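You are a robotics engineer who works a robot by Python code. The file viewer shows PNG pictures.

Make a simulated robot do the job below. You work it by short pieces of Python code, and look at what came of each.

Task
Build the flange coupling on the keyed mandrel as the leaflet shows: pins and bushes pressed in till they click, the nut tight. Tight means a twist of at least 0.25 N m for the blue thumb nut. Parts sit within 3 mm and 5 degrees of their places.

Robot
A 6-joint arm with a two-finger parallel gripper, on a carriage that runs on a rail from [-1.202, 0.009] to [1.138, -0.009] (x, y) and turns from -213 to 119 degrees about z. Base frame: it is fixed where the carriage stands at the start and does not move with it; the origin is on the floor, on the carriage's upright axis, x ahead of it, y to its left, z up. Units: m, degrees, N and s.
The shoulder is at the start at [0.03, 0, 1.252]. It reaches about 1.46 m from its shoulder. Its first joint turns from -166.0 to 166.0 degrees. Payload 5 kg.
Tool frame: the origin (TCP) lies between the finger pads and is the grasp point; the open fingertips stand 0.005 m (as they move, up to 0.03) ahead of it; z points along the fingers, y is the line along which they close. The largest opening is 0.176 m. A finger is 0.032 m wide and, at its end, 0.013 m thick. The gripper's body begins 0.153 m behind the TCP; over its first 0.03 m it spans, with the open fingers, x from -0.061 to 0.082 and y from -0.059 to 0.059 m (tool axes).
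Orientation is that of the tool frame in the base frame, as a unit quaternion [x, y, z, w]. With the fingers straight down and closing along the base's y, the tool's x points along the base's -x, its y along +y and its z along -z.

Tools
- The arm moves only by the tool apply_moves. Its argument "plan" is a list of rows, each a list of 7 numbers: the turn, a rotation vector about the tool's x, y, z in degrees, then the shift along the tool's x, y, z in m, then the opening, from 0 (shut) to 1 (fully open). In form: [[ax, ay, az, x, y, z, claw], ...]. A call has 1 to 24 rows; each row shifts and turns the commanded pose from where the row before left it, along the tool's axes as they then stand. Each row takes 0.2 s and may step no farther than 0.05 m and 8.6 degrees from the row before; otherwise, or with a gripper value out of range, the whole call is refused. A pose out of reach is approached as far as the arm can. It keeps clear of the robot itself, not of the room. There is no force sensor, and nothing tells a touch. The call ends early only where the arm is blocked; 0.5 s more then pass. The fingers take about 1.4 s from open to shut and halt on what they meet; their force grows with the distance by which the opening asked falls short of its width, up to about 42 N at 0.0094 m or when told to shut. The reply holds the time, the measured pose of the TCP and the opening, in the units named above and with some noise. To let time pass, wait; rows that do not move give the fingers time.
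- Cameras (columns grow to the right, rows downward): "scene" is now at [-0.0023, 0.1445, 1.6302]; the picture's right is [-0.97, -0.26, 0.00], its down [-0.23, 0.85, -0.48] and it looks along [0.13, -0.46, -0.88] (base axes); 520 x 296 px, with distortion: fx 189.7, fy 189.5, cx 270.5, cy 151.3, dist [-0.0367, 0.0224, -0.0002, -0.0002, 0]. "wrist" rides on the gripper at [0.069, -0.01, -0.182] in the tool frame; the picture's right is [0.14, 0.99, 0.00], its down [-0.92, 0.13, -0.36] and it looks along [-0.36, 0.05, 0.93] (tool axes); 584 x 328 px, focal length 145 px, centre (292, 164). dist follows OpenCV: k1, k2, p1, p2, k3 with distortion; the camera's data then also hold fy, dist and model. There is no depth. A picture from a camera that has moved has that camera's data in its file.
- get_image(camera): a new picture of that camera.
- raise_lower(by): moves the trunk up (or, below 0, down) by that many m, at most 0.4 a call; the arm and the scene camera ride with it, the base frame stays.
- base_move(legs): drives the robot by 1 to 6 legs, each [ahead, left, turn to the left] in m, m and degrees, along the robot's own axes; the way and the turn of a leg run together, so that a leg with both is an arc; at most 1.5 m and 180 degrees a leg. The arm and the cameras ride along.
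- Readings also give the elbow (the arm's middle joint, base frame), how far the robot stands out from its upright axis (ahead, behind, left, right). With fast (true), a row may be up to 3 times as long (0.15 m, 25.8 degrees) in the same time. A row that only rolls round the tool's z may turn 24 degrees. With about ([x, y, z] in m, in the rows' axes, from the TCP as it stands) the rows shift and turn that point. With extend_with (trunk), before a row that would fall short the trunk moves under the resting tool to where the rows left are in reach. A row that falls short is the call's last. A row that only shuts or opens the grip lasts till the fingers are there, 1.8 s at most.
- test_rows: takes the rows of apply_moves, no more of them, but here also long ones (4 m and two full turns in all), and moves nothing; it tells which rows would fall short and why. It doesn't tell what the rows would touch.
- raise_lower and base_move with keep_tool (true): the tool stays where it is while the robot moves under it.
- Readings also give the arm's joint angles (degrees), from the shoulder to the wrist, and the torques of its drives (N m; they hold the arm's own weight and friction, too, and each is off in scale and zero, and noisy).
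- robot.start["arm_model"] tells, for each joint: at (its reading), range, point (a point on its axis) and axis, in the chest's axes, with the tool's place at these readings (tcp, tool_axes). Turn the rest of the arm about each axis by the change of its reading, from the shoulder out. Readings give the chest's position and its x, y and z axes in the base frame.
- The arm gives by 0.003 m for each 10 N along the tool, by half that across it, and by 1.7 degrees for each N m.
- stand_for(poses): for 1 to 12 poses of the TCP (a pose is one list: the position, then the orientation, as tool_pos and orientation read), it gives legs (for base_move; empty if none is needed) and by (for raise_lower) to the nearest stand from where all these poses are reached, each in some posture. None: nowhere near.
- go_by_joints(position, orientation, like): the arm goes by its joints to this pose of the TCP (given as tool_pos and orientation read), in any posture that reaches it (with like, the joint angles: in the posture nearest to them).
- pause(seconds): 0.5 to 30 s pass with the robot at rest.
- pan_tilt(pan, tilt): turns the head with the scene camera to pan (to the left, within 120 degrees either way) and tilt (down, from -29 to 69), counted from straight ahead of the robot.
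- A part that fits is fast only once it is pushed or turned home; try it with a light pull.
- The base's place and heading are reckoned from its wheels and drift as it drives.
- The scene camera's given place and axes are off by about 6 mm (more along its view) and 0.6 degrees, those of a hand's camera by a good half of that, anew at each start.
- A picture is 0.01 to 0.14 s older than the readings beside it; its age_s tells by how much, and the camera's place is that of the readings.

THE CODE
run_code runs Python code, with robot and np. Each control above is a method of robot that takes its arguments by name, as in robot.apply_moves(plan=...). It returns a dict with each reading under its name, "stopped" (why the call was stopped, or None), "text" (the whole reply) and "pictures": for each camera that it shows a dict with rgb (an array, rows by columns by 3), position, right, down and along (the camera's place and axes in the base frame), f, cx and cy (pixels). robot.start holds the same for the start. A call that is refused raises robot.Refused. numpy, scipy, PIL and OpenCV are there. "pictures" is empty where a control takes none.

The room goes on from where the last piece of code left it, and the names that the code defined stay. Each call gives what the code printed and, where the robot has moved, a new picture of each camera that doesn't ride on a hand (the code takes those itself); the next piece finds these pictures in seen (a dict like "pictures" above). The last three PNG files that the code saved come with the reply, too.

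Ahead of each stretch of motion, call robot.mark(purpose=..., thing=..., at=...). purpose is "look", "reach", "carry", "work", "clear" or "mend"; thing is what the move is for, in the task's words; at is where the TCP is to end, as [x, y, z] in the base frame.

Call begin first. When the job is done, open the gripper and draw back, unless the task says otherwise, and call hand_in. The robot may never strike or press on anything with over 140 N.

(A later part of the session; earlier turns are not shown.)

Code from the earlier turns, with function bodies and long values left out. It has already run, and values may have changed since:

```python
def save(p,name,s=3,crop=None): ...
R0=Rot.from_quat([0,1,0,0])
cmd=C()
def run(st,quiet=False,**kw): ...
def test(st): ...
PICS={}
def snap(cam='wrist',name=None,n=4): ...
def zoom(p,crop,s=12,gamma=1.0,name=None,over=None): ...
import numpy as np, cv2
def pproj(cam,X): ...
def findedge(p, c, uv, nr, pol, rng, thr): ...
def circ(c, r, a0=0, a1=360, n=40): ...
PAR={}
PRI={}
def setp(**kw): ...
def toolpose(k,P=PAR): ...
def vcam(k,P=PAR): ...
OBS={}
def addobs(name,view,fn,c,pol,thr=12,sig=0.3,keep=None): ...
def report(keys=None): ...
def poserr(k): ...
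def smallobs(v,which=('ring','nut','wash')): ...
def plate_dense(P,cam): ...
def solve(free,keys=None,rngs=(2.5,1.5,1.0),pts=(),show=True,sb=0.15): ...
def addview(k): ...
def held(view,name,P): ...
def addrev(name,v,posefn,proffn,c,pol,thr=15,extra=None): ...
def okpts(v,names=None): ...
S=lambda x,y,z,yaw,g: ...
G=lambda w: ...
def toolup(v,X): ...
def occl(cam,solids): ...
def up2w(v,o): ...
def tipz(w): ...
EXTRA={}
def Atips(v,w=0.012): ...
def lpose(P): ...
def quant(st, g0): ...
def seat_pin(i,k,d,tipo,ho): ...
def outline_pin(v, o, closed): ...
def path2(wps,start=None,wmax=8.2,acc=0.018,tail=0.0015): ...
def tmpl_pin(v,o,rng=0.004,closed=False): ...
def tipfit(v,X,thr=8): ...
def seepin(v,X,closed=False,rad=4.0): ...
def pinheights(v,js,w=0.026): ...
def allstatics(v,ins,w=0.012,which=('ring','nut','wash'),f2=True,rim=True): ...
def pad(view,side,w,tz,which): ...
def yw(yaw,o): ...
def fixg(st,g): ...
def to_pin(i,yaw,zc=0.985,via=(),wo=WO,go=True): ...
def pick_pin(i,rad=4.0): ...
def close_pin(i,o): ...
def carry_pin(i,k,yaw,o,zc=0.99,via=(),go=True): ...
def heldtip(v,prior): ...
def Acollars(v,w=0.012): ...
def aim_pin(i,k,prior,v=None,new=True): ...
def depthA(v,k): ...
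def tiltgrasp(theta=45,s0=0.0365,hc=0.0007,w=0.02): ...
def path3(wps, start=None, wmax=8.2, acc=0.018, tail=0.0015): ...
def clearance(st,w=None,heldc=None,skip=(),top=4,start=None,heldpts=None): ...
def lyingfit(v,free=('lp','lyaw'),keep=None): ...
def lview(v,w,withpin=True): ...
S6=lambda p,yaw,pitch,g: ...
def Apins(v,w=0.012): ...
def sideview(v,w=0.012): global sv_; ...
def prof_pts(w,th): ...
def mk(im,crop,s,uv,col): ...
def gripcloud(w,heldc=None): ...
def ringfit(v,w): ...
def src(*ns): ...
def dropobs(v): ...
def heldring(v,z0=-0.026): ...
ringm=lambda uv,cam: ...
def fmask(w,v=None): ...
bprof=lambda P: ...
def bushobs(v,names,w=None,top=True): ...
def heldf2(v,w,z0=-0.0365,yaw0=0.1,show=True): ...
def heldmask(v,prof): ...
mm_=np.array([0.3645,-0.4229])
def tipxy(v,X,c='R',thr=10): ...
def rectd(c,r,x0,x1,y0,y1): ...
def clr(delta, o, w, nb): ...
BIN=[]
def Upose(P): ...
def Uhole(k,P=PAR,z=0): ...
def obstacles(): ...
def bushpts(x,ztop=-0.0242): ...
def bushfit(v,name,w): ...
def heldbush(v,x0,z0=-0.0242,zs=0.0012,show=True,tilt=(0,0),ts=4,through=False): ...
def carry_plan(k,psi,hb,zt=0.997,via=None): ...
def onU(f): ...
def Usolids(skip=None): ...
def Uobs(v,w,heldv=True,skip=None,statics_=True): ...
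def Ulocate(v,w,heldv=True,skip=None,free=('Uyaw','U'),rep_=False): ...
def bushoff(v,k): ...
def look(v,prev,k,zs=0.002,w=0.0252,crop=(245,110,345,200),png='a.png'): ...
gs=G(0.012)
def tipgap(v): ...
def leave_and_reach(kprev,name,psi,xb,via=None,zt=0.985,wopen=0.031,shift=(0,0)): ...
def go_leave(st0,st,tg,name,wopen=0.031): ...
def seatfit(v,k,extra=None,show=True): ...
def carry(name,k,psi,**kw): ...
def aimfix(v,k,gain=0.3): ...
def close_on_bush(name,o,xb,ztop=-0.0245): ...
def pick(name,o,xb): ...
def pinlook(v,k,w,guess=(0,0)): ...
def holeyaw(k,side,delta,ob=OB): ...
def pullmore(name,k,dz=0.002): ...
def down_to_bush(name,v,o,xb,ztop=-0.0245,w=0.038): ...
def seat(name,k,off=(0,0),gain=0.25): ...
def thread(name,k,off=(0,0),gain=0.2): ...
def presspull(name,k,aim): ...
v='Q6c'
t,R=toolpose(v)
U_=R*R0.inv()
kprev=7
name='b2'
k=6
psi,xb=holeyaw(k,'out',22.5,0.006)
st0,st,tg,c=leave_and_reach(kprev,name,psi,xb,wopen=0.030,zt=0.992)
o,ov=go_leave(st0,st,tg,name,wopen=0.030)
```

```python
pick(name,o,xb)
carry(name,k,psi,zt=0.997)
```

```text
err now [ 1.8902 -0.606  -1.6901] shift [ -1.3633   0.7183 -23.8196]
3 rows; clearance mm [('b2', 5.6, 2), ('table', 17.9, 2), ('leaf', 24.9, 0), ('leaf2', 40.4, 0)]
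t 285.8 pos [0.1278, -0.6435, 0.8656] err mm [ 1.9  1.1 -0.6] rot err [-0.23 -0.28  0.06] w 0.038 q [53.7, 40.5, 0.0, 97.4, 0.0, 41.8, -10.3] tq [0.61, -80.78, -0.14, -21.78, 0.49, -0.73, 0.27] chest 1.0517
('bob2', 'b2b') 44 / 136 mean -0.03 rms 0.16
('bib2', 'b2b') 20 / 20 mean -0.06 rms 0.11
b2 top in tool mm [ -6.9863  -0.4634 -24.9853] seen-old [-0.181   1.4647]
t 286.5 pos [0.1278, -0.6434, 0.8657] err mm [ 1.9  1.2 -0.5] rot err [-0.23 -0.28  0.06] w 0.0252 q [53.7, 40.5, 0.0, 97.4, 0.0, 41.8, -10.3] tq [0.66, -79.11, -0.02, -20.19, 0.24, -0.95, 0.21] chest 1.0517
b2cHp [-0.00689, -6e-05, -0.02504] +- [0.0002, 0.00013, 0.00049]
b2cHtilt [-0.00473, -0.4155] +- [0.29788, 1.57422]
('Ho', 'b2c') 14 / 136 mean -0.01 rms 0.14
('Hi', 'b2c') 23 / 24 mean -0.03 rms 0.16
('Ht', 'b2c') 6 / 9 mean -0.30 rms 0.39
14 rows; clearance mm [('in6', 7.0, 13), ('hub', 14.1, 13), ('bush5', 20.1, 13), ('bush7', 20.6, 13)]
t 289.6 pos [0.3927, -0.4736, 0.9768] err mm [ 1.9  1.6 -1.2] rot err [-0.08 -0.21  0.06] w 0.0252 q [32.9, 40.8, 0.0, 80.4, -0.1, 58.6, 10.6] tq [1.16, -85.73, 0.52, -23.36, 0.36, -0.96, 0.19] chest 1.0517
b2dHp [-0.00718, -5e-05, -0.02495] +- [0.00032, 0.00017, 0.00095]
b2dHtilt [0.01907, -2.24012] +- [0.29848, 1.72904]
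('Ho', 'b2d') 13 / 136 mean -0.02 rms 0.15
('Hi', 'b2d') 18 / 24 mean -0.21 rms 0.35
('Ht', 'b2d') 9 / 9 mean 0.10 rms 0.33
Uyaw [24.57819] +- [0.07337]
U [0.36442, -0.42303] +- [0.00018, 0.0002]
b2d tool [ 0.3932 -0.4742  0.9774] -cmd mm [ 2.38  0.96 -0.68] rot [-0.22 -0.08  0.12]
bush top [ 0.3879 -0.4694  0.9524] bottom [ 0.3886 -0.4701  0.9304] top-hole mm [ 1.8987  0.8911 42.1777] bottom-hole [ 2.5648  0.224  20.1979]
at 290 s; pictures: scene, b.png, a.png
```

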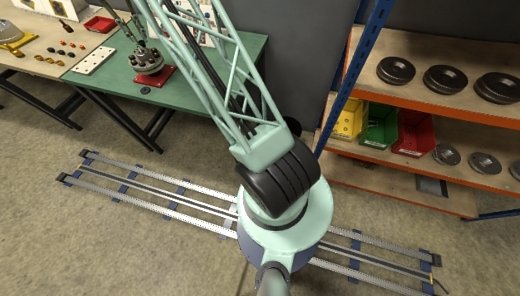

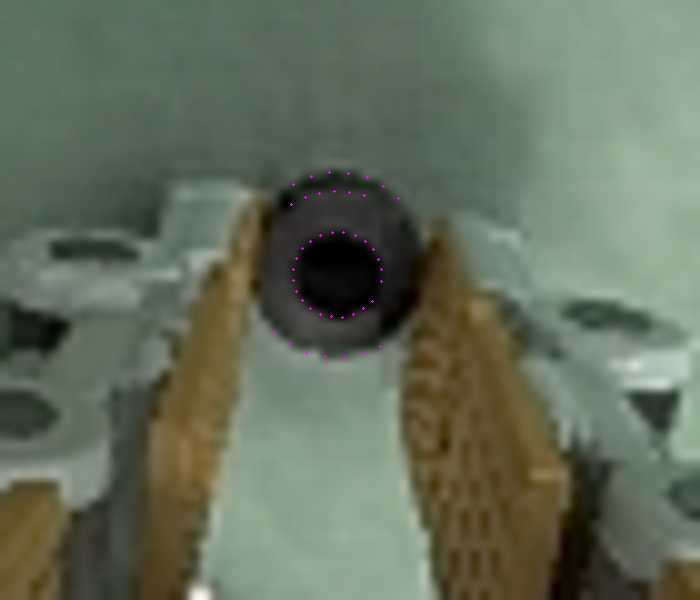

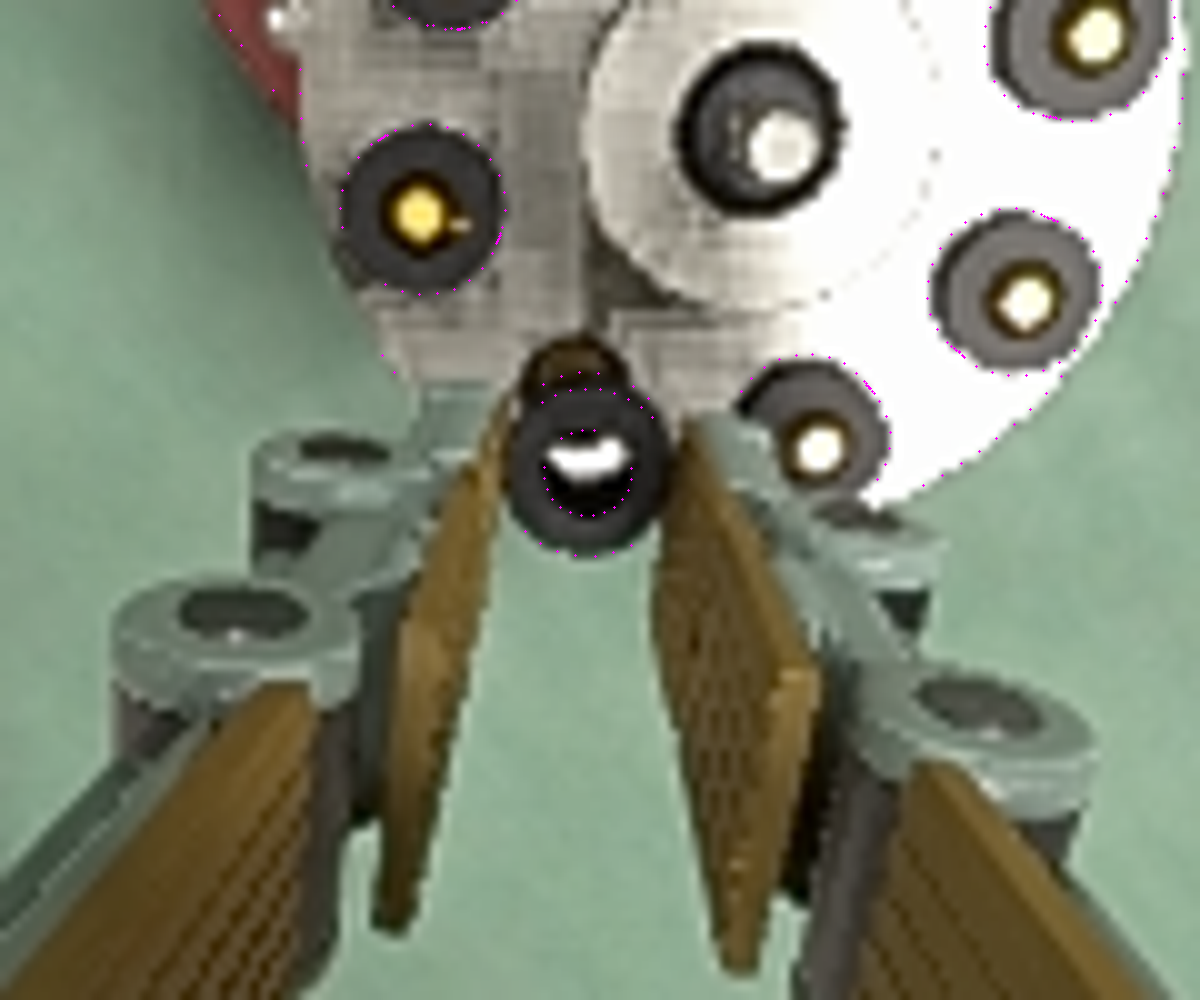

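```python
aim,zs=thread(name,k,gain=0.1)
```

```text
shift [-1.6902 -0.8147]
7 rows; clearance mm [('bush7', 3.6, 5), ('bush5', 5.6, 5), ('flange', 6.3, 6), ('in7', 10.2, 4)]
t 291.3 pos [0.3905, -0.4741, 0.9482] err mm [1.4 1.9 1.6] rot err [-0.15 -0.06  0.06] w 0.0252 q [33.0, 42.1, 0.0, 81.9, -0.2, 56.0, 10.5] tq [3.1, -81.71, -0.01, -24.29, -0.58, -2.39, 0.14] chest 1.0518
b2eHp [-0.00686, -3e-05, -0.02505] +- [0.00021, 0.00014, 0.00049]
b2eHtilt [0.01863, -0.0506] +- [0.29806, 1.66744]
('Ho', 'b2e') 14 / 136 mean 0.13 rms 0.22
('Hi', 'b2e') 20 / 24 mean -0.18 rms 0.36
('Ht', 'b2e') 9 / 9 mean -0.09 rms 0.19
Uyaw [24.57329] +- [0.06809]
U [0.36441, -0.42317] +- [0.00018, 0.0002]
b2e tool [ 0.3911 -0.4753  0.9466] -cmd mm [2.01 0.69 0.03] rot [-0.27  0.06  0.1 ]
bush top [ 0.3861 -0.4707  0.9215] bottom [ 0.3861 -0.4709  0.8995] top-hole mm [ 0.0286 -0.2751 11.3473] bottom-hole [  0.0266  -0.3861 -10.6524]
tip over top mm 5.5  side -0.13 n 16
at 291 s; pictures: scene, a.png
```

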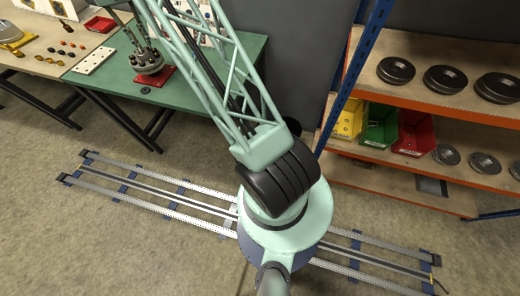

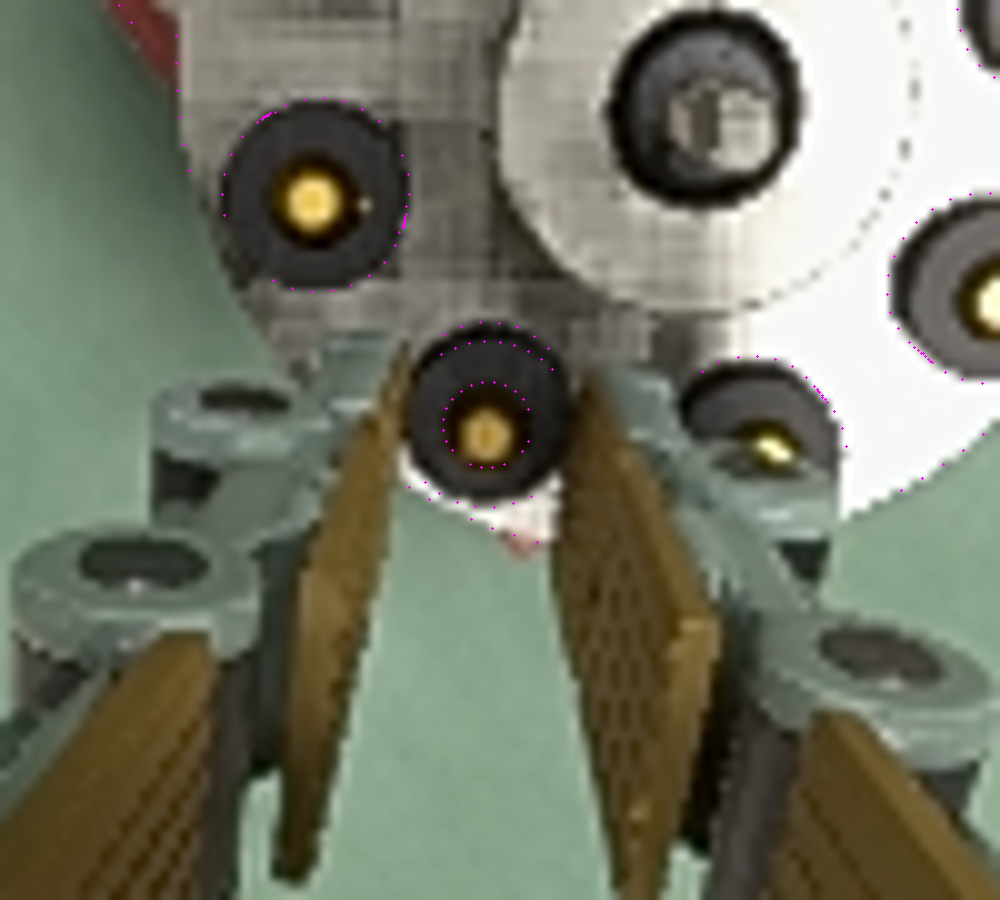

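```python
presspull(name,k,aim)
```

```text
no-load aim 0.946819661958891
t 292.4 pos [0.3902, -0.475, 0.9448] err mm [ 1.1  1.  12.5] rot err [ 0.21 -0.08 -0.04] w 0.0252 q [33.1, 42.3, 0.0, 81.5, 0.2, 56.2, 10.3] tq [2.42, -50.98, -0.07, -13.36, -0.6, -3.6, 0.26] chest 1.0535
t 293.6 pos [0.3909, -0.4735, 0.9476] err mm [ 1.8  2.5 -1.5] rot err [-0.21  0.08 -0.04] w 0.0252 q [33.0, 41.9, 0.0, 82.1, -0.3, 55.8, 10.7] tq [1.75, -88.33, -0.02, -24.01, -0.06, -0.83, 0.26] chest 1.0521
b2f held [ -6.8496  -0.0029 -25.0518]
Uyaw [24.40047] +- [0.07254]
U [0.36449, -0.4232] +- [0.00018, 0.00021]
b2f tool [ 0.3912 -0.4754  0.9453] -cmd mm [ 2.04  0.54 12.94] rot [-0.02  0.03  0.01]
bush top [ 0.3861 -0.4708  0.9202] bottom [ 0.3859 -0.4706  0.8982] top-hole mm [ 0.166  -0.2109 10.0041] bottom-hole [ -0.0323  -0.0347 -11.9943]
tip over top mm 5.6  side 0.13 n 16
b2h held [ -6.7635   0.0834 -25.0421]
Uyaw [24.24227] +- [0.06864]
U [0.36446, -0.42309] +- [0.00018, 0.0002]
b2h tool [ 0.3908 -0.4751  0.9465] -cmd mm [ 1.72  0.87 -2.59] rot [-0.31  0.06 -0.04]
bush top [ 0.3859 -0.4706  0.9215] bottom [ 0.3856 -0.4704  0.8995] top-hole mm [ 0.1158 -0.043  11.2634] bottom-hole [ -0.1878   0.1057 -10.734 ]
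tip over top mm 5.4  side 0.08 n 16
j2 hover -85.7 seat -81.7 press -51.0 pull -88.3
at 294 s; pictures: scene, a.png
```

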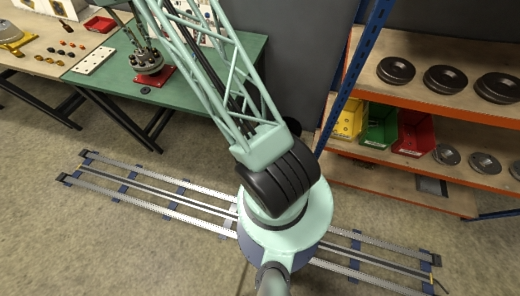

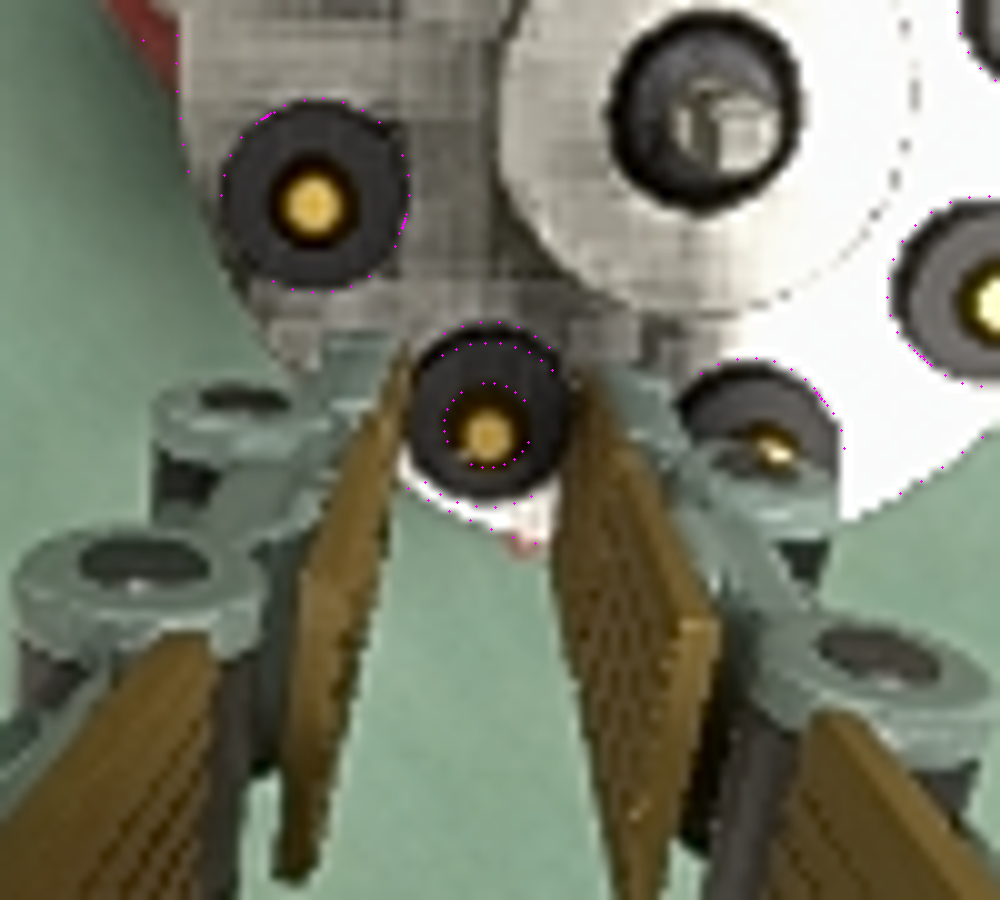

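```python
pullmore(name,k,0.0013)
```

```text
t 293.9 pos [0.3909, -0.4735, 0.9477] err mm [ 1.8  2.5 -2.7] rot err [-0.21  0.08 -0.04] w 0.0252 q [33.0, 41.9, 0.0, 82.0, -0.3, 55.9, 10.8] tq [2.8, -91.43, -0.64, -27.12, -0.33, -2.08, 0.18] chest 1.0521
b2h held [ -6.7657   0.0372 -25.0438]
Uyaw [24.24334] +- [0.06811]
U [0.36446, -0.42315] +- [0.00018, 0.0002]
b2h tool [ 0.3908 -0.4751  0.9466] -cmd mm [ 1.72  0.84 -3.84] rot [-0.33  0.11 -0.01]
bush top [ 0.3859 -0.4706  0.9215] bottom [ 0.3857 -0.4706  0.8995] top-hole mm [ 0.0651 -0.0557 11.3139] bottom-hole [ -0.1629  -0.0004 -10.6849]
tip over top mm 5.4  side 0.08 n 16
at 294 s; pictures: scene
```

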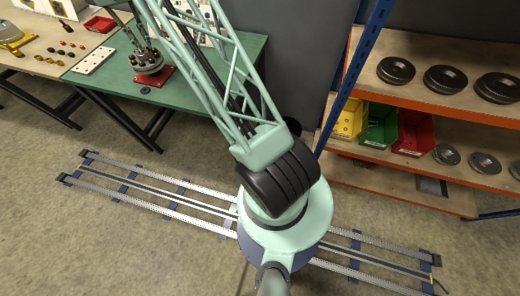

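```python
BIN.append(6); EXTRA.clear(); p0=cmd.p.copy(); p0[:2]+=yw(cmd.yaw,[0,-0.0015,0])[:2]; go=G(0.0293)
robot.mark(purpose='clear',thing='bush',at=[float(p0[0]),float(p0[1]),0.99])
r=run([S(cmd.p[0],cmd.p[1],0.9472,cmd.yaw,go),S(p0[0],p0[1],0.9472,cmd.yaw,go)])
v='b2z'; snap('wrist',v,6); addview(v); ov=Ulocate(v,0.0293,heldv=False)
print('bush6 in tool',toolup(v,Uhole(6,z=0.008))*1000,'bush7',toolup(v,Uhole(7,z=0.008))*1000,'w',r['gripper_width'])
zoom(PICS[v],(255,120,335,180),12,0.8,'a.png')
print(PAR['pyaw'],PAR['ph'],PAR['zp'],PAR['wash'],PAR['rwash'],PAR['rwashi'],PAR['nut'],PAR['rnut'])
```

```text
t 294.7 pos [0.3897, -0.4766, 0.9464] err mm [ 1.6  0.5 -0.8] rot err [-0.21  0.08 -0.04] w 0.0295 q [33.2, 42.0, 0.0, 82.1, -0.3, 55.7, 10.5] tq [1.62, -85.7, -0.27, -23.5, 0.02, -0.57, 0.23] chest 1.0522
Uyaw [24.19911] +- [0.0662]
U [0.36448, -0.42308] +- [0.00017, 0.00019]
b2z tool [ 0.3899 -0.477   0.9456] -cmd mm [ 1.79  0.11 -1.65] rot [-0.35  0.08 -0.  ]
bush6 in tool [ -7.4756   2.0654 -27.318 ] bush7 [ -7.3612  41.8637 -27.105 ] w 0.0295
[-0.1999] [0.0738] [0.8272] [ 0.3489 -0.3144  0.8232] [0.0209] [0.005] [ 0.2314 -0.5984  0.8356] [0.0186]
at 295 s; pictures: scene, a.png
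```

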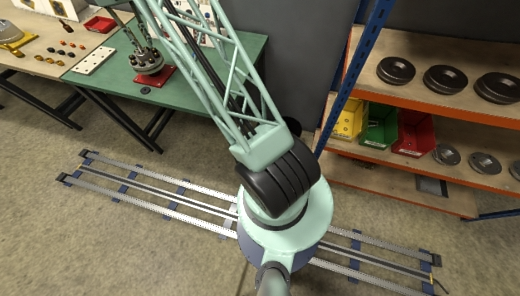

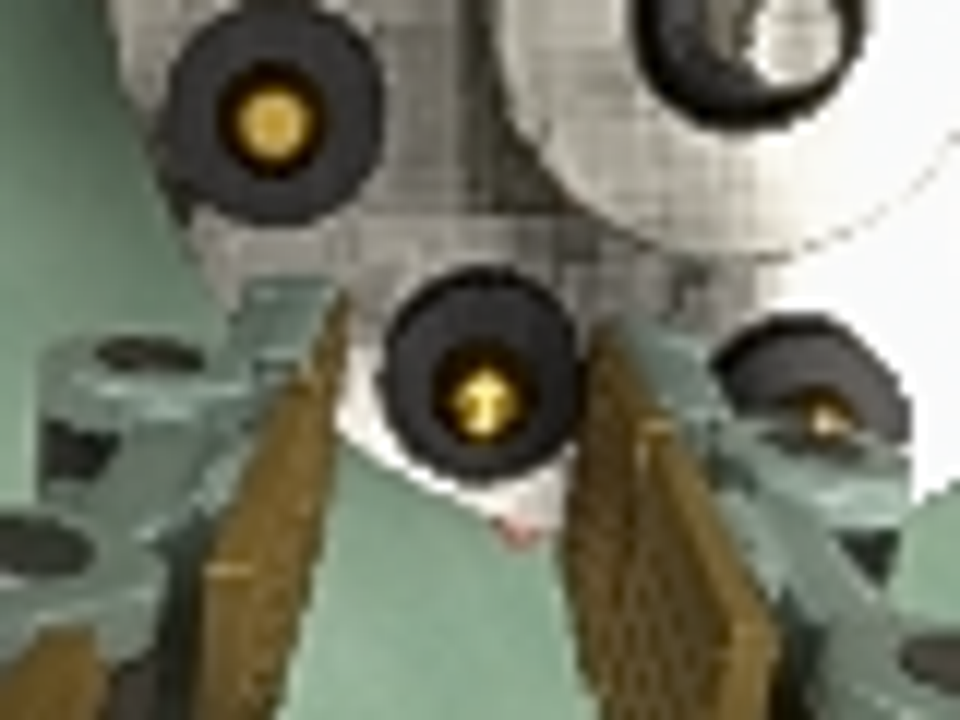

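```python
p1=cmd.p.copy(); p1[:2]+=yw(cmd.yaw,[0,0.0008,0])[:2]; go=cmd.g
psi=-90.0; tg=PAR['wash'][:2]-np.array([0.0015,0.0007])
st0=[S(p1[0],p1[1],0.9482,cmd.yaw,go),S(p1[0],p1[1],0.9535,cmd.yaw,go)]
st=path2([(p1[0],p1[1],1.01,cmd.yaw,go,0.025,0.016),(0.365,-0.40,1.012,-68,G(0.045),0.045,0.03),(tg[0],tg[1],0.99,psi,G(0.053),0.045,0.025),(tg[0],tg[1],0.873,psi,G(0.053),0.035,0)],start=st0[-1])
st=quant(st,go); c=clearance(st[1:],start=st[0],top=5); test(st0+st); assert c>0.003
r=run(st0)
robot.mark(purpose='reach',thing='washer',at=[float(tg[0]),float(tg[1]),0.85])
r=run(st)
v='Wa'; snap('wrist',v,8); addview(v); save(PICS[v],'b.png',2.5); zoom(PICS[v],(255,120,335,185),12,0.7,'a.png')
```

```text
13 rows; clearance mm [('hub', 12.8, 0), ('stud', 18.0, 4), ('in6', 19.4, 0), ('wash', 19.6, 12), ('in7', 20.2, 0)]
16 every row is in reach
t 295.7 pos [0.3904, -0.4742, 0.9521] err mm [ 1.8  2.3 -1.4] rot err [-0.21  0.08 -0.04] w 0.0295 q [33.1, 41.7, 0.0, 81.8, -0.3, 56.3, 10.7] tq [1.28, -84.57, 0.04, -23.42, 0.37, -0.91, 0.32] chest 1.0522
t 299.0 pos [0.3489, -0.3156, 0.8712] err mm [ 1.5 -0.5 -1.8] rot err [-0.41 -0.24  0.32] w 0.0532 q [24.7, 38.0, 0.0, 102.4, -0.3, 39.4, 65.6] tq [0.56, -76.53, 0.33, -19.75, 0.4, -1.01, 0.15] chest 1.0522
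at 299 s; pictures: scene, b.png, a.png
```

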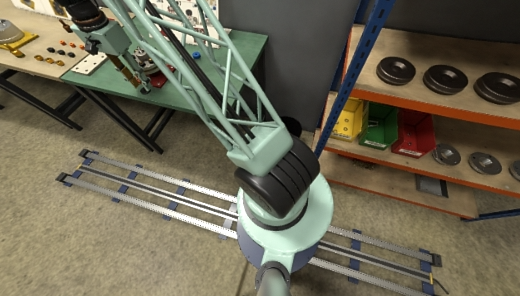

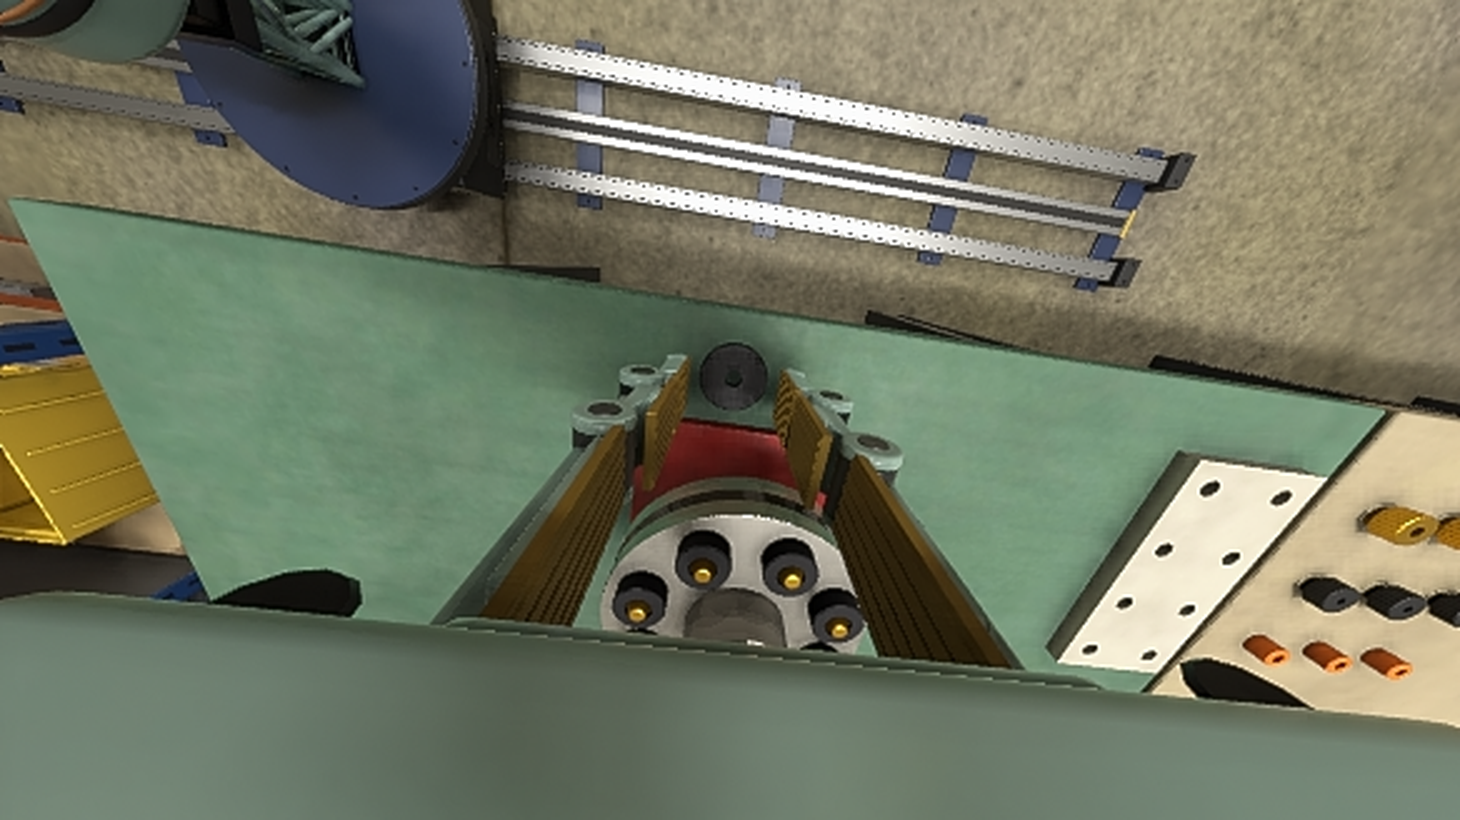

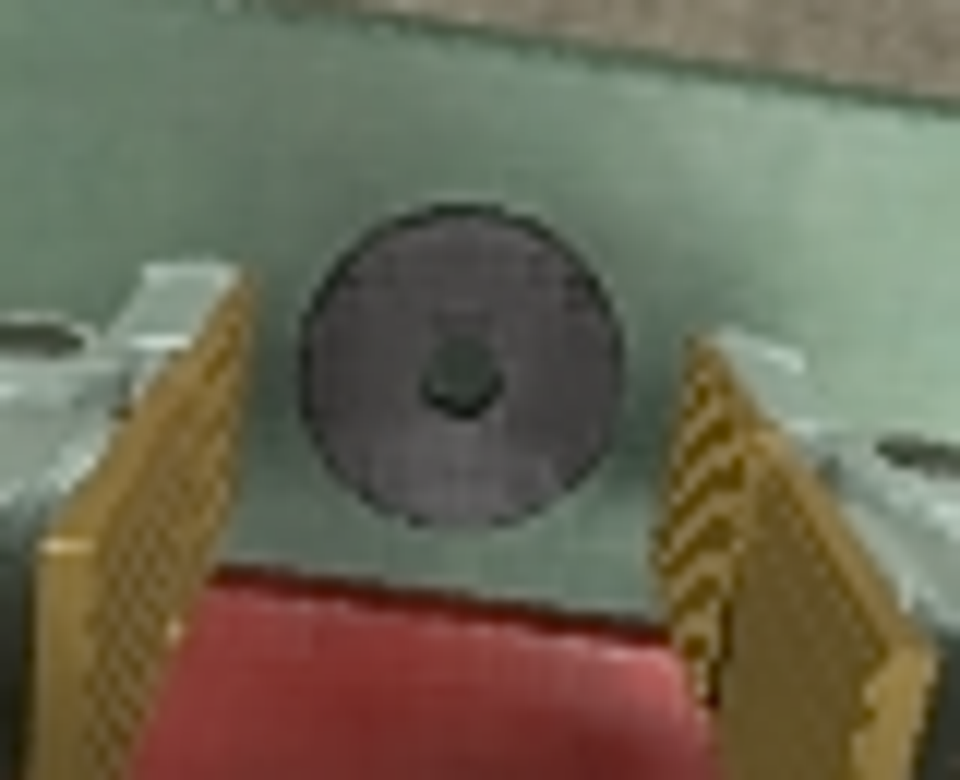

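```python
def washlook(v,w):
    Uobs(v,w,heldv=False); fm=fmask(w,v)
    wprof=[(0.0209,-0.005),(0.0209,0)]
    PRI[v+'t']=(np.zeros(3),0.002); PRI['Uyaw']=(PAR['Uyaw'].copy(),0.3)
    addrev('wo',v,lambda P:(P['wash'],np.eye(3)),lambda P:[(P['rwash'][0],-0.005),(P['rwash'][0],0)],'G',1,12,lambda uv,X,cam:fm(uv))
    ks=[k for k in OBS if k[1]==v]; solve([v+'t',v+'r','Uyaw'],ks,(3,1.5,1),show=False); report(ks); poserr(v); ov=okpts(v)
    old=PAR['wash'].copy(); PRI['wash']=(old.copy(),np.array([0.005,0.005,0.0001])); solve(['wash'],[('wo',v)],(2,1,1),show=False); X=PAR['wash'].copy(); PAR['wash']=old; PRI.pop('wash'); dropobs(v)
    o=toolup(v,X); print('washer top in tool',o*1000,(X-old)*1000); return o,ov
o,ov=washlook('Wa',0.053); zoom(PICS['Wa'],(230,120,360,265),7,0.8,'a.png',ov)
# washer thickness and stud thread from the oblique view
v='b2a'; zoom(PICS[v],(505,120,555,165),18,0.7,'b.png'); zoom(PICS['b1a'],(540,250,584,290),22,1.0,'c.png')
```

```text
('Urim', 'Wa') 19 / 120 mean -0.34 rms 0.39
('Ub3', 'Wa') 21 / 68 mean 0.11 rms 0.23
('Ub4', 'Wa') 0 / 68 mean 0.00 rms 0.00
('Ub5', 'Wa') 0 / 68 mean 0.00 rms 0.00
('Ub2', 'Wa') 40 / 68 mean 0.07 rms 0.23
('Ub1', 'Wa') 27 / 68 mean 0.13 rms 0.23
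('Ub0', 'Wa') 15 / 68 mean -0.03 rms 0.14
('Ub7', 'Wa') 1 / 68 mean -0.00 rms 0.00
('Ub6', 'Wa') 0 / 68 mean 0.00 rms 0.00
('plate', 'Wa') 16 / 160 mean -0.28 rms 0.33
('nuto', 'Wa') 0 / 40 mean 0.00 rms 0.00
('wo', 'Wa') 24 / 56 mean -0.49 rms 0.58
Wa tool [ 0.3487 -0.3173  0.8697] -cmd mm [ 1.26 -2.23 -3.33] rot [-0.35 -0.19  0.33]
washer top in tool [ -2.2729   0.3757 -46.4179] [ 0.2725 -0.9429  0.0156]
at 299 s; pictures: a.png, b.png, c.png
```

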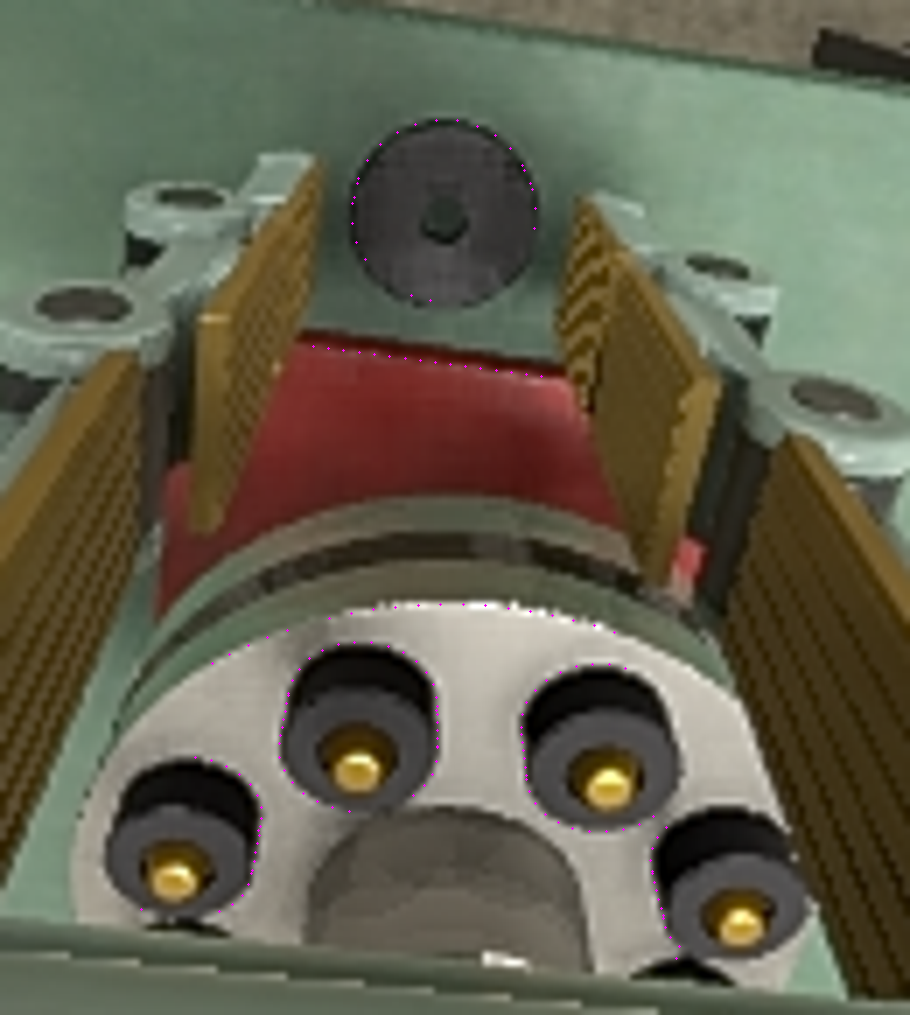

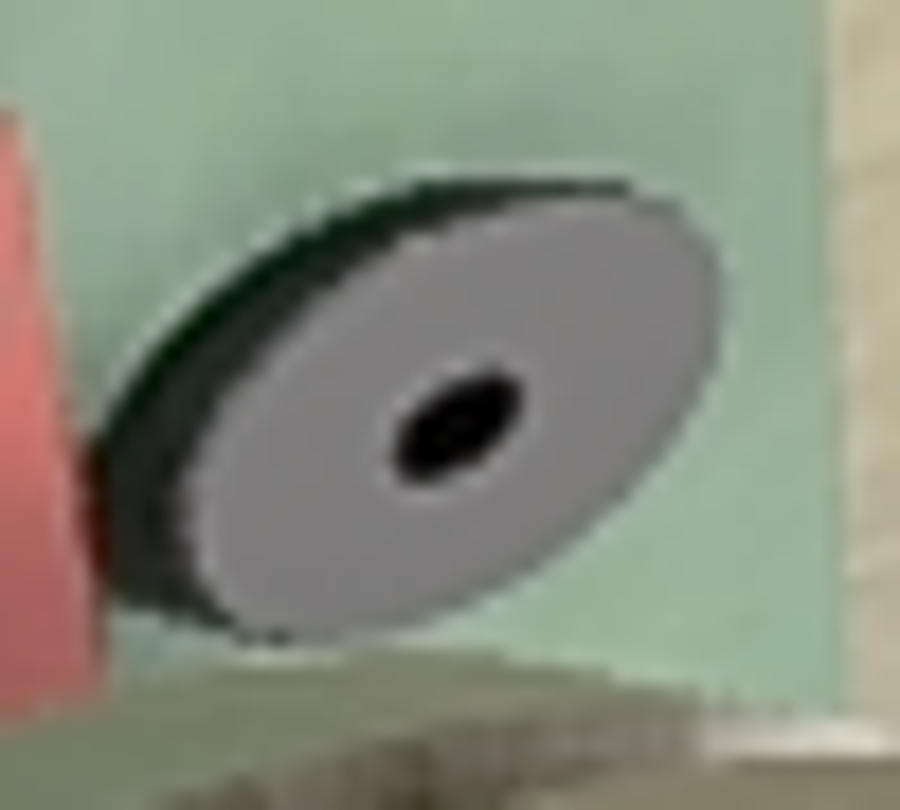

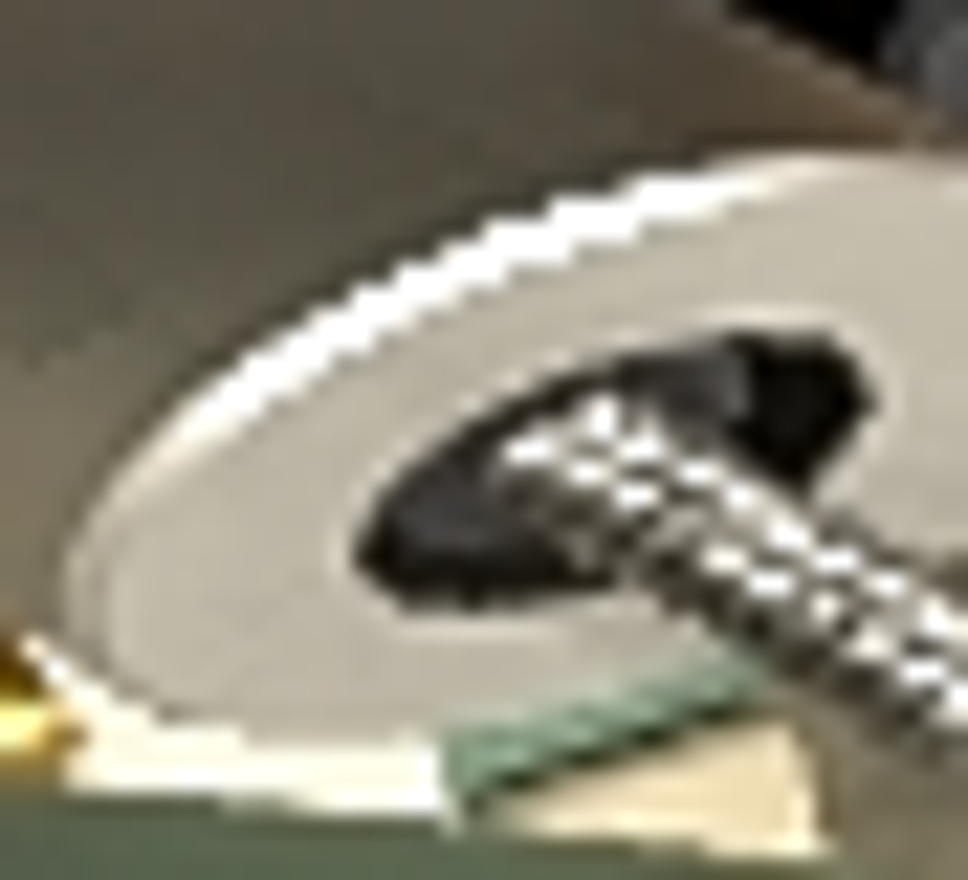

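```python
import dis
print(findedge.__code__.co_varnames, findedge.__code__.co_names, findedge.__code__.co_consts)
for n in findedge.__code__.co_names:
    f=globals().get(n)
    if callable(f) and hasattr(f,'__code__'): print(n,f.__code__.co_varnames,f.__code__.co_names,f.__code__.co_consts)
print(PICS['Wa'].keys())
```

```text
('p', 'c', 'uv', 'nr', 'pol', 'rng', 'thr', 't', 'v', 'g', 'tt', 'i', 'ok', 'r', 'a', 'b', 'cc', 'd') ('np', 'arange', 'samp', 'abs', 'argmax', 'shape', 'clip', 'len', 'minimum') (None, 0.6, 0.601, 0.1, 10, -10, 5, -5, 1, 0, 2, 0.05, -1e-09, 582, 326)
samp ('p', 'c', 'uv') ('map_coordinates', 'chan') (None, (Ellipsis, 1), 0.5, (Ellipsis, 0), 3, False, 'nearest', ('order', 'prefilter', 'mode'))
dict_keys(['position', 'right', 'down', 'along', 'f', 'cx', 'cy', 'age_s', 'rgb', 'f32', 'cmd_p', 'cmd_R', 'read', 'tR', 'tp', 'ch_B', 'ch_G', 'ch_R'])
at 299 s; pictures: none, as the robot has not moved
```

```python
from scipy.ndimage import spline_filter
def addC(v):
    f=PICS[v]['f32']; PICS[v]['ch_C']=spline_filter(3*(f[...,1]-0.5*(f[...,0]+f[...,2])),3)
def Uobs(v,w,heldv=True,skip=None,statics_=True,hs=None):
    fm=fmask(w,v)
    if hs is None: hs=[(held(v,v+'H',PAR)[0],[(0.0095,-0.022),(0.0095,-0.011),(0.0128,-0.011),(0.0128,0)])] if heldv else []
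    sol=Usolids()+hs
    kp=lambda uv,X,cam:fm(uv)&~occl(cam,sol)(uv)
    addobs('Urim',v,onU(lambda P:circ([0,0,0],P['rf2'][0],n=120)),'B',-1,25,keep=kp)
    for j in BIN:
        if j==skip: continue
        so=Usolids(j)+hs
        addrev(f'Ub{j}',v,lambda P,j=j:(Uhole(j,P),np.eye(3)),lambda P:[(P['bs'][2],P['bz'][0]),(P['bs'][2],P['bz'][1])],'G',1,25,lambda uv,X,cam,so=so:fm(uv)&~occl(cam,so)(uv)); OBS[(f'Ub{j}',v)]['sb']=0.3; OBS[(f'Ub{j}',v)]['sig']=0.4
    if statics_:
        big=[([*mm_,0],[(0.071,0.877),(0.071,0.91)])]+sol
        k2=lambda uv,X,cam:fm(uv)&~occl(cam,big)(uv,1.5)
        addobs('plate',v,plate_dense,'R',-1,10,keep=k2)
        if NUT_ON_TABLE: smallobs(v,('nut',)); OBS[('nuto',v)]['keep']=k2
NUT_ON_TABLE=True; setp(bz=[0.001,0.0113],wt=0.005)
def washobs(v,w):
    addC(v); fm=fmask(w,v); big=[([*mm_,0],[(0.071,0.877),(0.071,0.91)])]
    addrev('wo',v,lambda P:(P['wash'],np.eye(3)),lambda P:[(P['rwash'][0],-P['wt'][0]),(P['rwash'][0],0)],'C',1,20,lambda uv,X,cam:fm(uv)&~occl(cam,big)(uv,2)); OBS[('wo',v)]['sig']=0.4
    addobs('wi',v,lambda P,cam:circ(P['wash'],P['rwashi'][0],n=16),'R',1,12)
ks=[]; vs=(('Wa',0.053),('b2a',0.038),('b1a',0.038),('b5a',0.038),('b7a',0.038))
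svB=BIN[:]
for v,w_ in vs:
    BIN[:]={'Wa':svB,'b2a':svB[:7],'b1a':svB[:6],'b5a':svB[:3],'b7a':svB[:1]}[v]
    Uobs(v,w_,heldv=False); washobs(v,w_); PRI[v+'t']=(np.zeros(3),0.002); ks+=[k_ for k_ in OBS if k_[1]==v and (v in('Wa','b2a') or not k_[0].startswith('Ub'))]
BIN[:]=svB
for k_ in ('wash','Uyaw','zU'): PRI.pop(k_,None)
PRI['zU']=(np.array([0.9102]),0.0003)
solve([v+x for v,_ in vs for x in 'tr']+['wash','rwash','rwashi','wt','bz','Uyaw','zU'],ks,(2.5,1.5,1),show=['wash','rwash','rwashi','wt','bz','Uyaw','zU','Wat','War'])
report([k_ for k_ in ks if k_[0] in('wo','wi')]); poserr('Wa'); print(toolup('Wa',PAR['wash'])*1000)
zoom(PICS['Wa'],(230,120,360,265),7,0.8,'a.png',okpts('Wa')); zoom(PICS['b2a'],(440,110,584,270),6,0.8,'b.png',okpts('b2a'))
for v,_ in vs: dropobs(v)
```

```text
Traceback (most recent call last):
  File "code190", line 33, in <module>
    solve([v+x for v,_ in vs for x in 'tr']+['wash','rwash','rwashi','wt','bz','Uyaw','zU'],ks,(2.5,1.5,1),show=['wash','rwash','rwashi','wt','bz','Uyaw','zU','Wat','War'])
    ~~~~~^^^^^^^^^^^^^^^^^^^^^^^^^^^^^^^^^^^^^^^^^^^^^^^^^^^^^^^^^^^^^^^^^^^^^^^^^^^^^^^^^^^^^^^^^^^^^^^^^^^^^^^^^^^^^^^^^^^^^^^^^^^^^^^^^^^^^^^^^^^^^^^^^^^^^^^^^^^^^^^^^^^
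  File "code27", line 30, in solve
    s=least_squares(res,x0,x_scale='jac',max_nfev=20,ftol=1e-5); PAR.update(unpack(s.x))
  File "code27", line 16, in res
    r=((uv-o['uv'])*o['nr']).sum(1)[o['ok']]; w=o.get('w'); w=np.ones(len(r)) if w is None or len(w)!=len(r) else w
        ~~^~~~~~~~
ValueError: operands could not be broadcast together with shapes (68,2) (56,2)
at 299 s; pictures: none, as the robot has not moved
```

```python
def washobs(v,w):
    addC(v); fm=fmask(w,v); big=[([*mm_,0],[(0.071,0.877),(0.071,0.91)])]
    addrev('wo',v,lambda P:(P['wash'],np.eye(3)),lambda P:[(P['rwash'][0]+1e-6,-P['wt'][0]),(P['rwash'][0],0)],'C',1,20,lambda uv,X,cam:fm(uv)&~occl(cam,big)(uv,2)); OBS[('wo',v)]['sig']=0.4
    addobs('wi',v,lambda P,cam:circ(P['wash'],P['rwashi'][0],n=16),'R',1,12)
for v,w_ in vs: washobs(v,w_)
solve([v+x for v,_ in vs for x in 'tr']+['wash','rwash','rwashi','wt','bz','Uyaw','zU'],ks,(2.5,1.5,1),show=['wash','rwash','rwashi','wt','bz','Uyaw','zU','Wat','War'])
report([k_ for k_ in ks if k_[0] in('wo','wi')]); poserr('Wa'); print(toolup('Wa',PAR['wash'])*1000)
zoom(PICS['Wa'],(230,120,360,265),7,0.8,'a.png',okpts('Wa')); zoom(PICS['b2a'],(440,110,584,270),6,0.8,'b.png',okpts('b2a'))
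for v,_ in vs: dropobs(v)
```

```text
Wat [-0.00111, -0.0008, -0.00114] +- [0.00014, 0.00029, 0.00035]
War [-0.02169, 0.0279, 0.04566] +- [0.07429, 0.07226, 0.07353]
wash [0.34876, -0.31515, 0.82523] +- [0.00022, 0.00018, 0.00018]
rwash [0.02104] +- [0.0002]
rwashi [0.00524] +- [0.00014]
wt [0.00734] +- [0.00027]
bz [0.00099, 0.01177] +- [0.0001, 0.00013]
Uyaw [24.46056] +- [0.09289]
zU [0.90967] +- [9e-05]
('wo', 'Wa') 0 / 56 mean 0.00 rms 0.00
('wi', 'Wa') 12 / 16 mean -0.19 rms 0.23
('wo', 'b2a') 17 / 56 mean -0.01 rms 0.15
('wi', 'b2a') 16 / 16 mean 0.07 rms 0.13
('wo', 'b1a') 23 / 56 mean 0.03 rms 0.14
('wi', 'b1a') 16 / 16 mean 0.07 rms 0.15
('wo', 'b5a') 19 / 56 mean 0.01 rms 0.13
('wi', 'b5a') 16 / 16 mean 0.04 rms 0.13
('wo', 'b7a') 0 / 56 mean 0.00 rms 0.00
('wi', 'b7a') 16 / 16 mean 0.05 rms 0.15
Wa tool [ 0.3483 -0.3172  0.8701] -cmd mm [ 0.91 -2.15 -2.93] rot [-0.39 -0.16  0.37]
[ -2.3694   0.3109 -44.8352]
at 299 s; pictures: a.png, b.png
```

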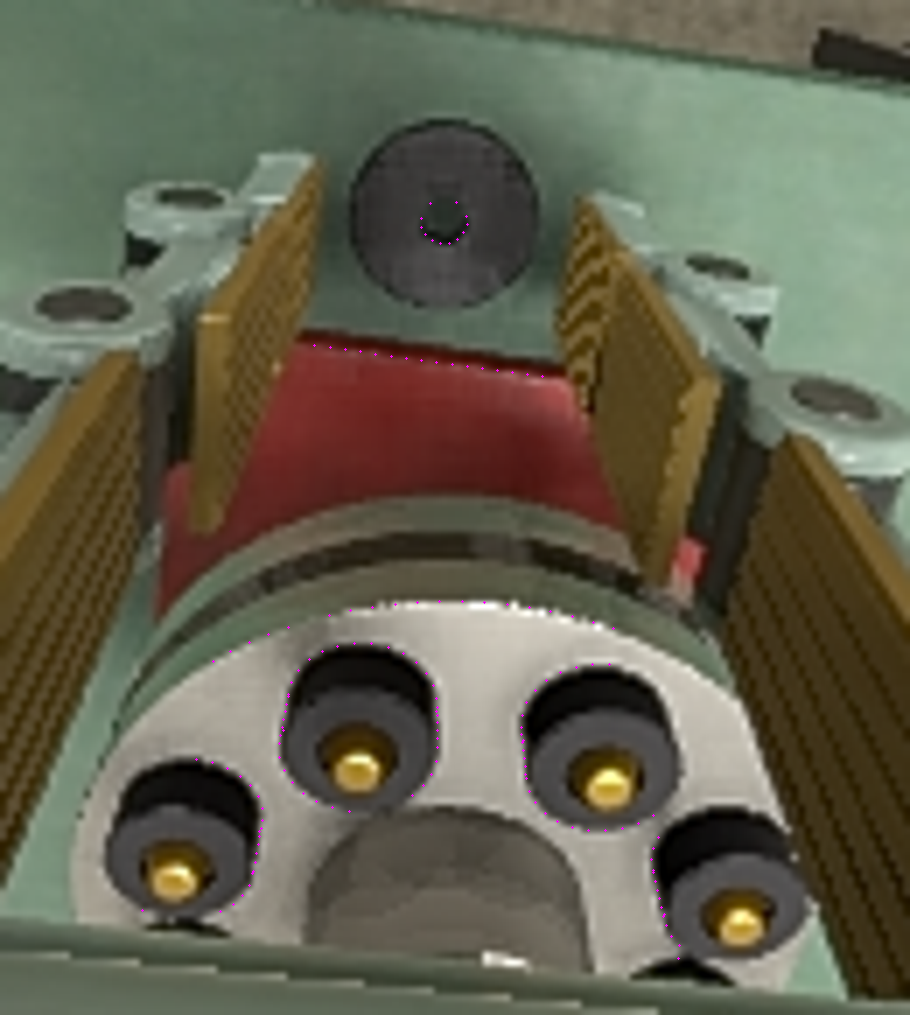

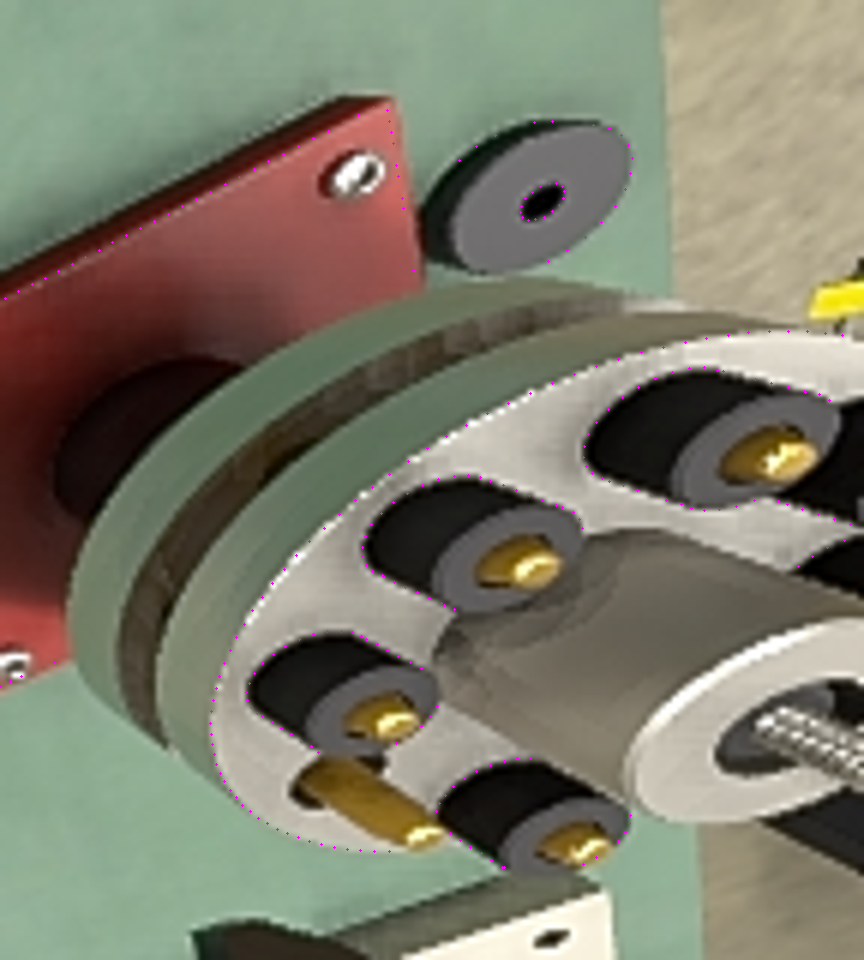

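```python
setp(zU=0.9100,wt=0.0071); PRI.pop('zU',None)
o=toolup('Wa',PAR['wash']); err=toolpose('Wa')[0]-cmd.p
tgt=cmd.p+up2w('Wa',o-np.array([0,0,-0.0257]))+0.25*(err-np.array([0.001,0,-0.001])); print(tgt)
st=fixg(path2([(tgt[0],tgt[1],tgt[2]+0.009,cmd.yaw,cmd.g,0.012,0.003),(*tgt,cmd.yaw,cmd.g,0.008,0)]),cmd.g); clearance(st)
r=run(st)
def washsee(v,w):
    snap('wrist',v,8); addview(v); addC(v); Uobs(v,w,heldv=False); PRI[v+'t']=(np.zeros(3),0.002)
    addobs('wo',v,lambda P,cam:circ(P['wash'],P['rwash'][0],n=40),'C',1,15,keep=lambda uv,X,cam:fmask(w,v)(uv)&(toolup(v,X)[:,0]>-0.008))
    addobs('wi',v,lambda P,cam:circ(P['wash'],P['rwashi'][0],n=16),'R',1,8)
    ks=[k for k in OBS if k[1]==v]; solve([v+'t',v+'r'],ks,(3,1.5,1),show=False); report([('wo',v),('wi',v)]); poserr(v); ov=okpts(v); dropobs(v)
    o=toolup(v,PAR['wash']); print('washer top in tool',o*1000); return o,ov
o,ov=washsee('Wb',0.053); zoom(PICS['Wb'],(230,120,360,265),7,0.8,'a.png',ov)
```

```text
[ 0.3478 -0.3134  0.8534]
4 rows; clearance mm [('wash', 4.6, 3), ('table', 5.3, 3), ('flange', 21.5, 0), ('bush1', 29.9, 0)]
t 300.3 pos [0.3495, -0.3145, 0.8502] err mm [ 1.7 -1.1 -3.2] rot err [-0.41 -0.24  0.32] w 0.0532 q [24.6, 39.2, 0.0, 103.0, -0.3, 37.5, 65.8] tq [0.83, -77.69, 0.18, -19.64, 0.42, -0.76, 0.36] chest 1.0522
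('wo', 'Wb') 5 / 40 mean -0.17 rms 0.20
('wi', 'Wb') 12 / 16 mean -0.18 rms 0.27
Wb tool [ 0.3487 -0.3152  0.8499] -cmd mm [ 0.93 -1.88 -3.44] rot [-0.35 -0.17  0.38]
washer top in tool [ -0.2498   0.0031 -24.7001]
at 300 s; pictures: scene, a.png
```

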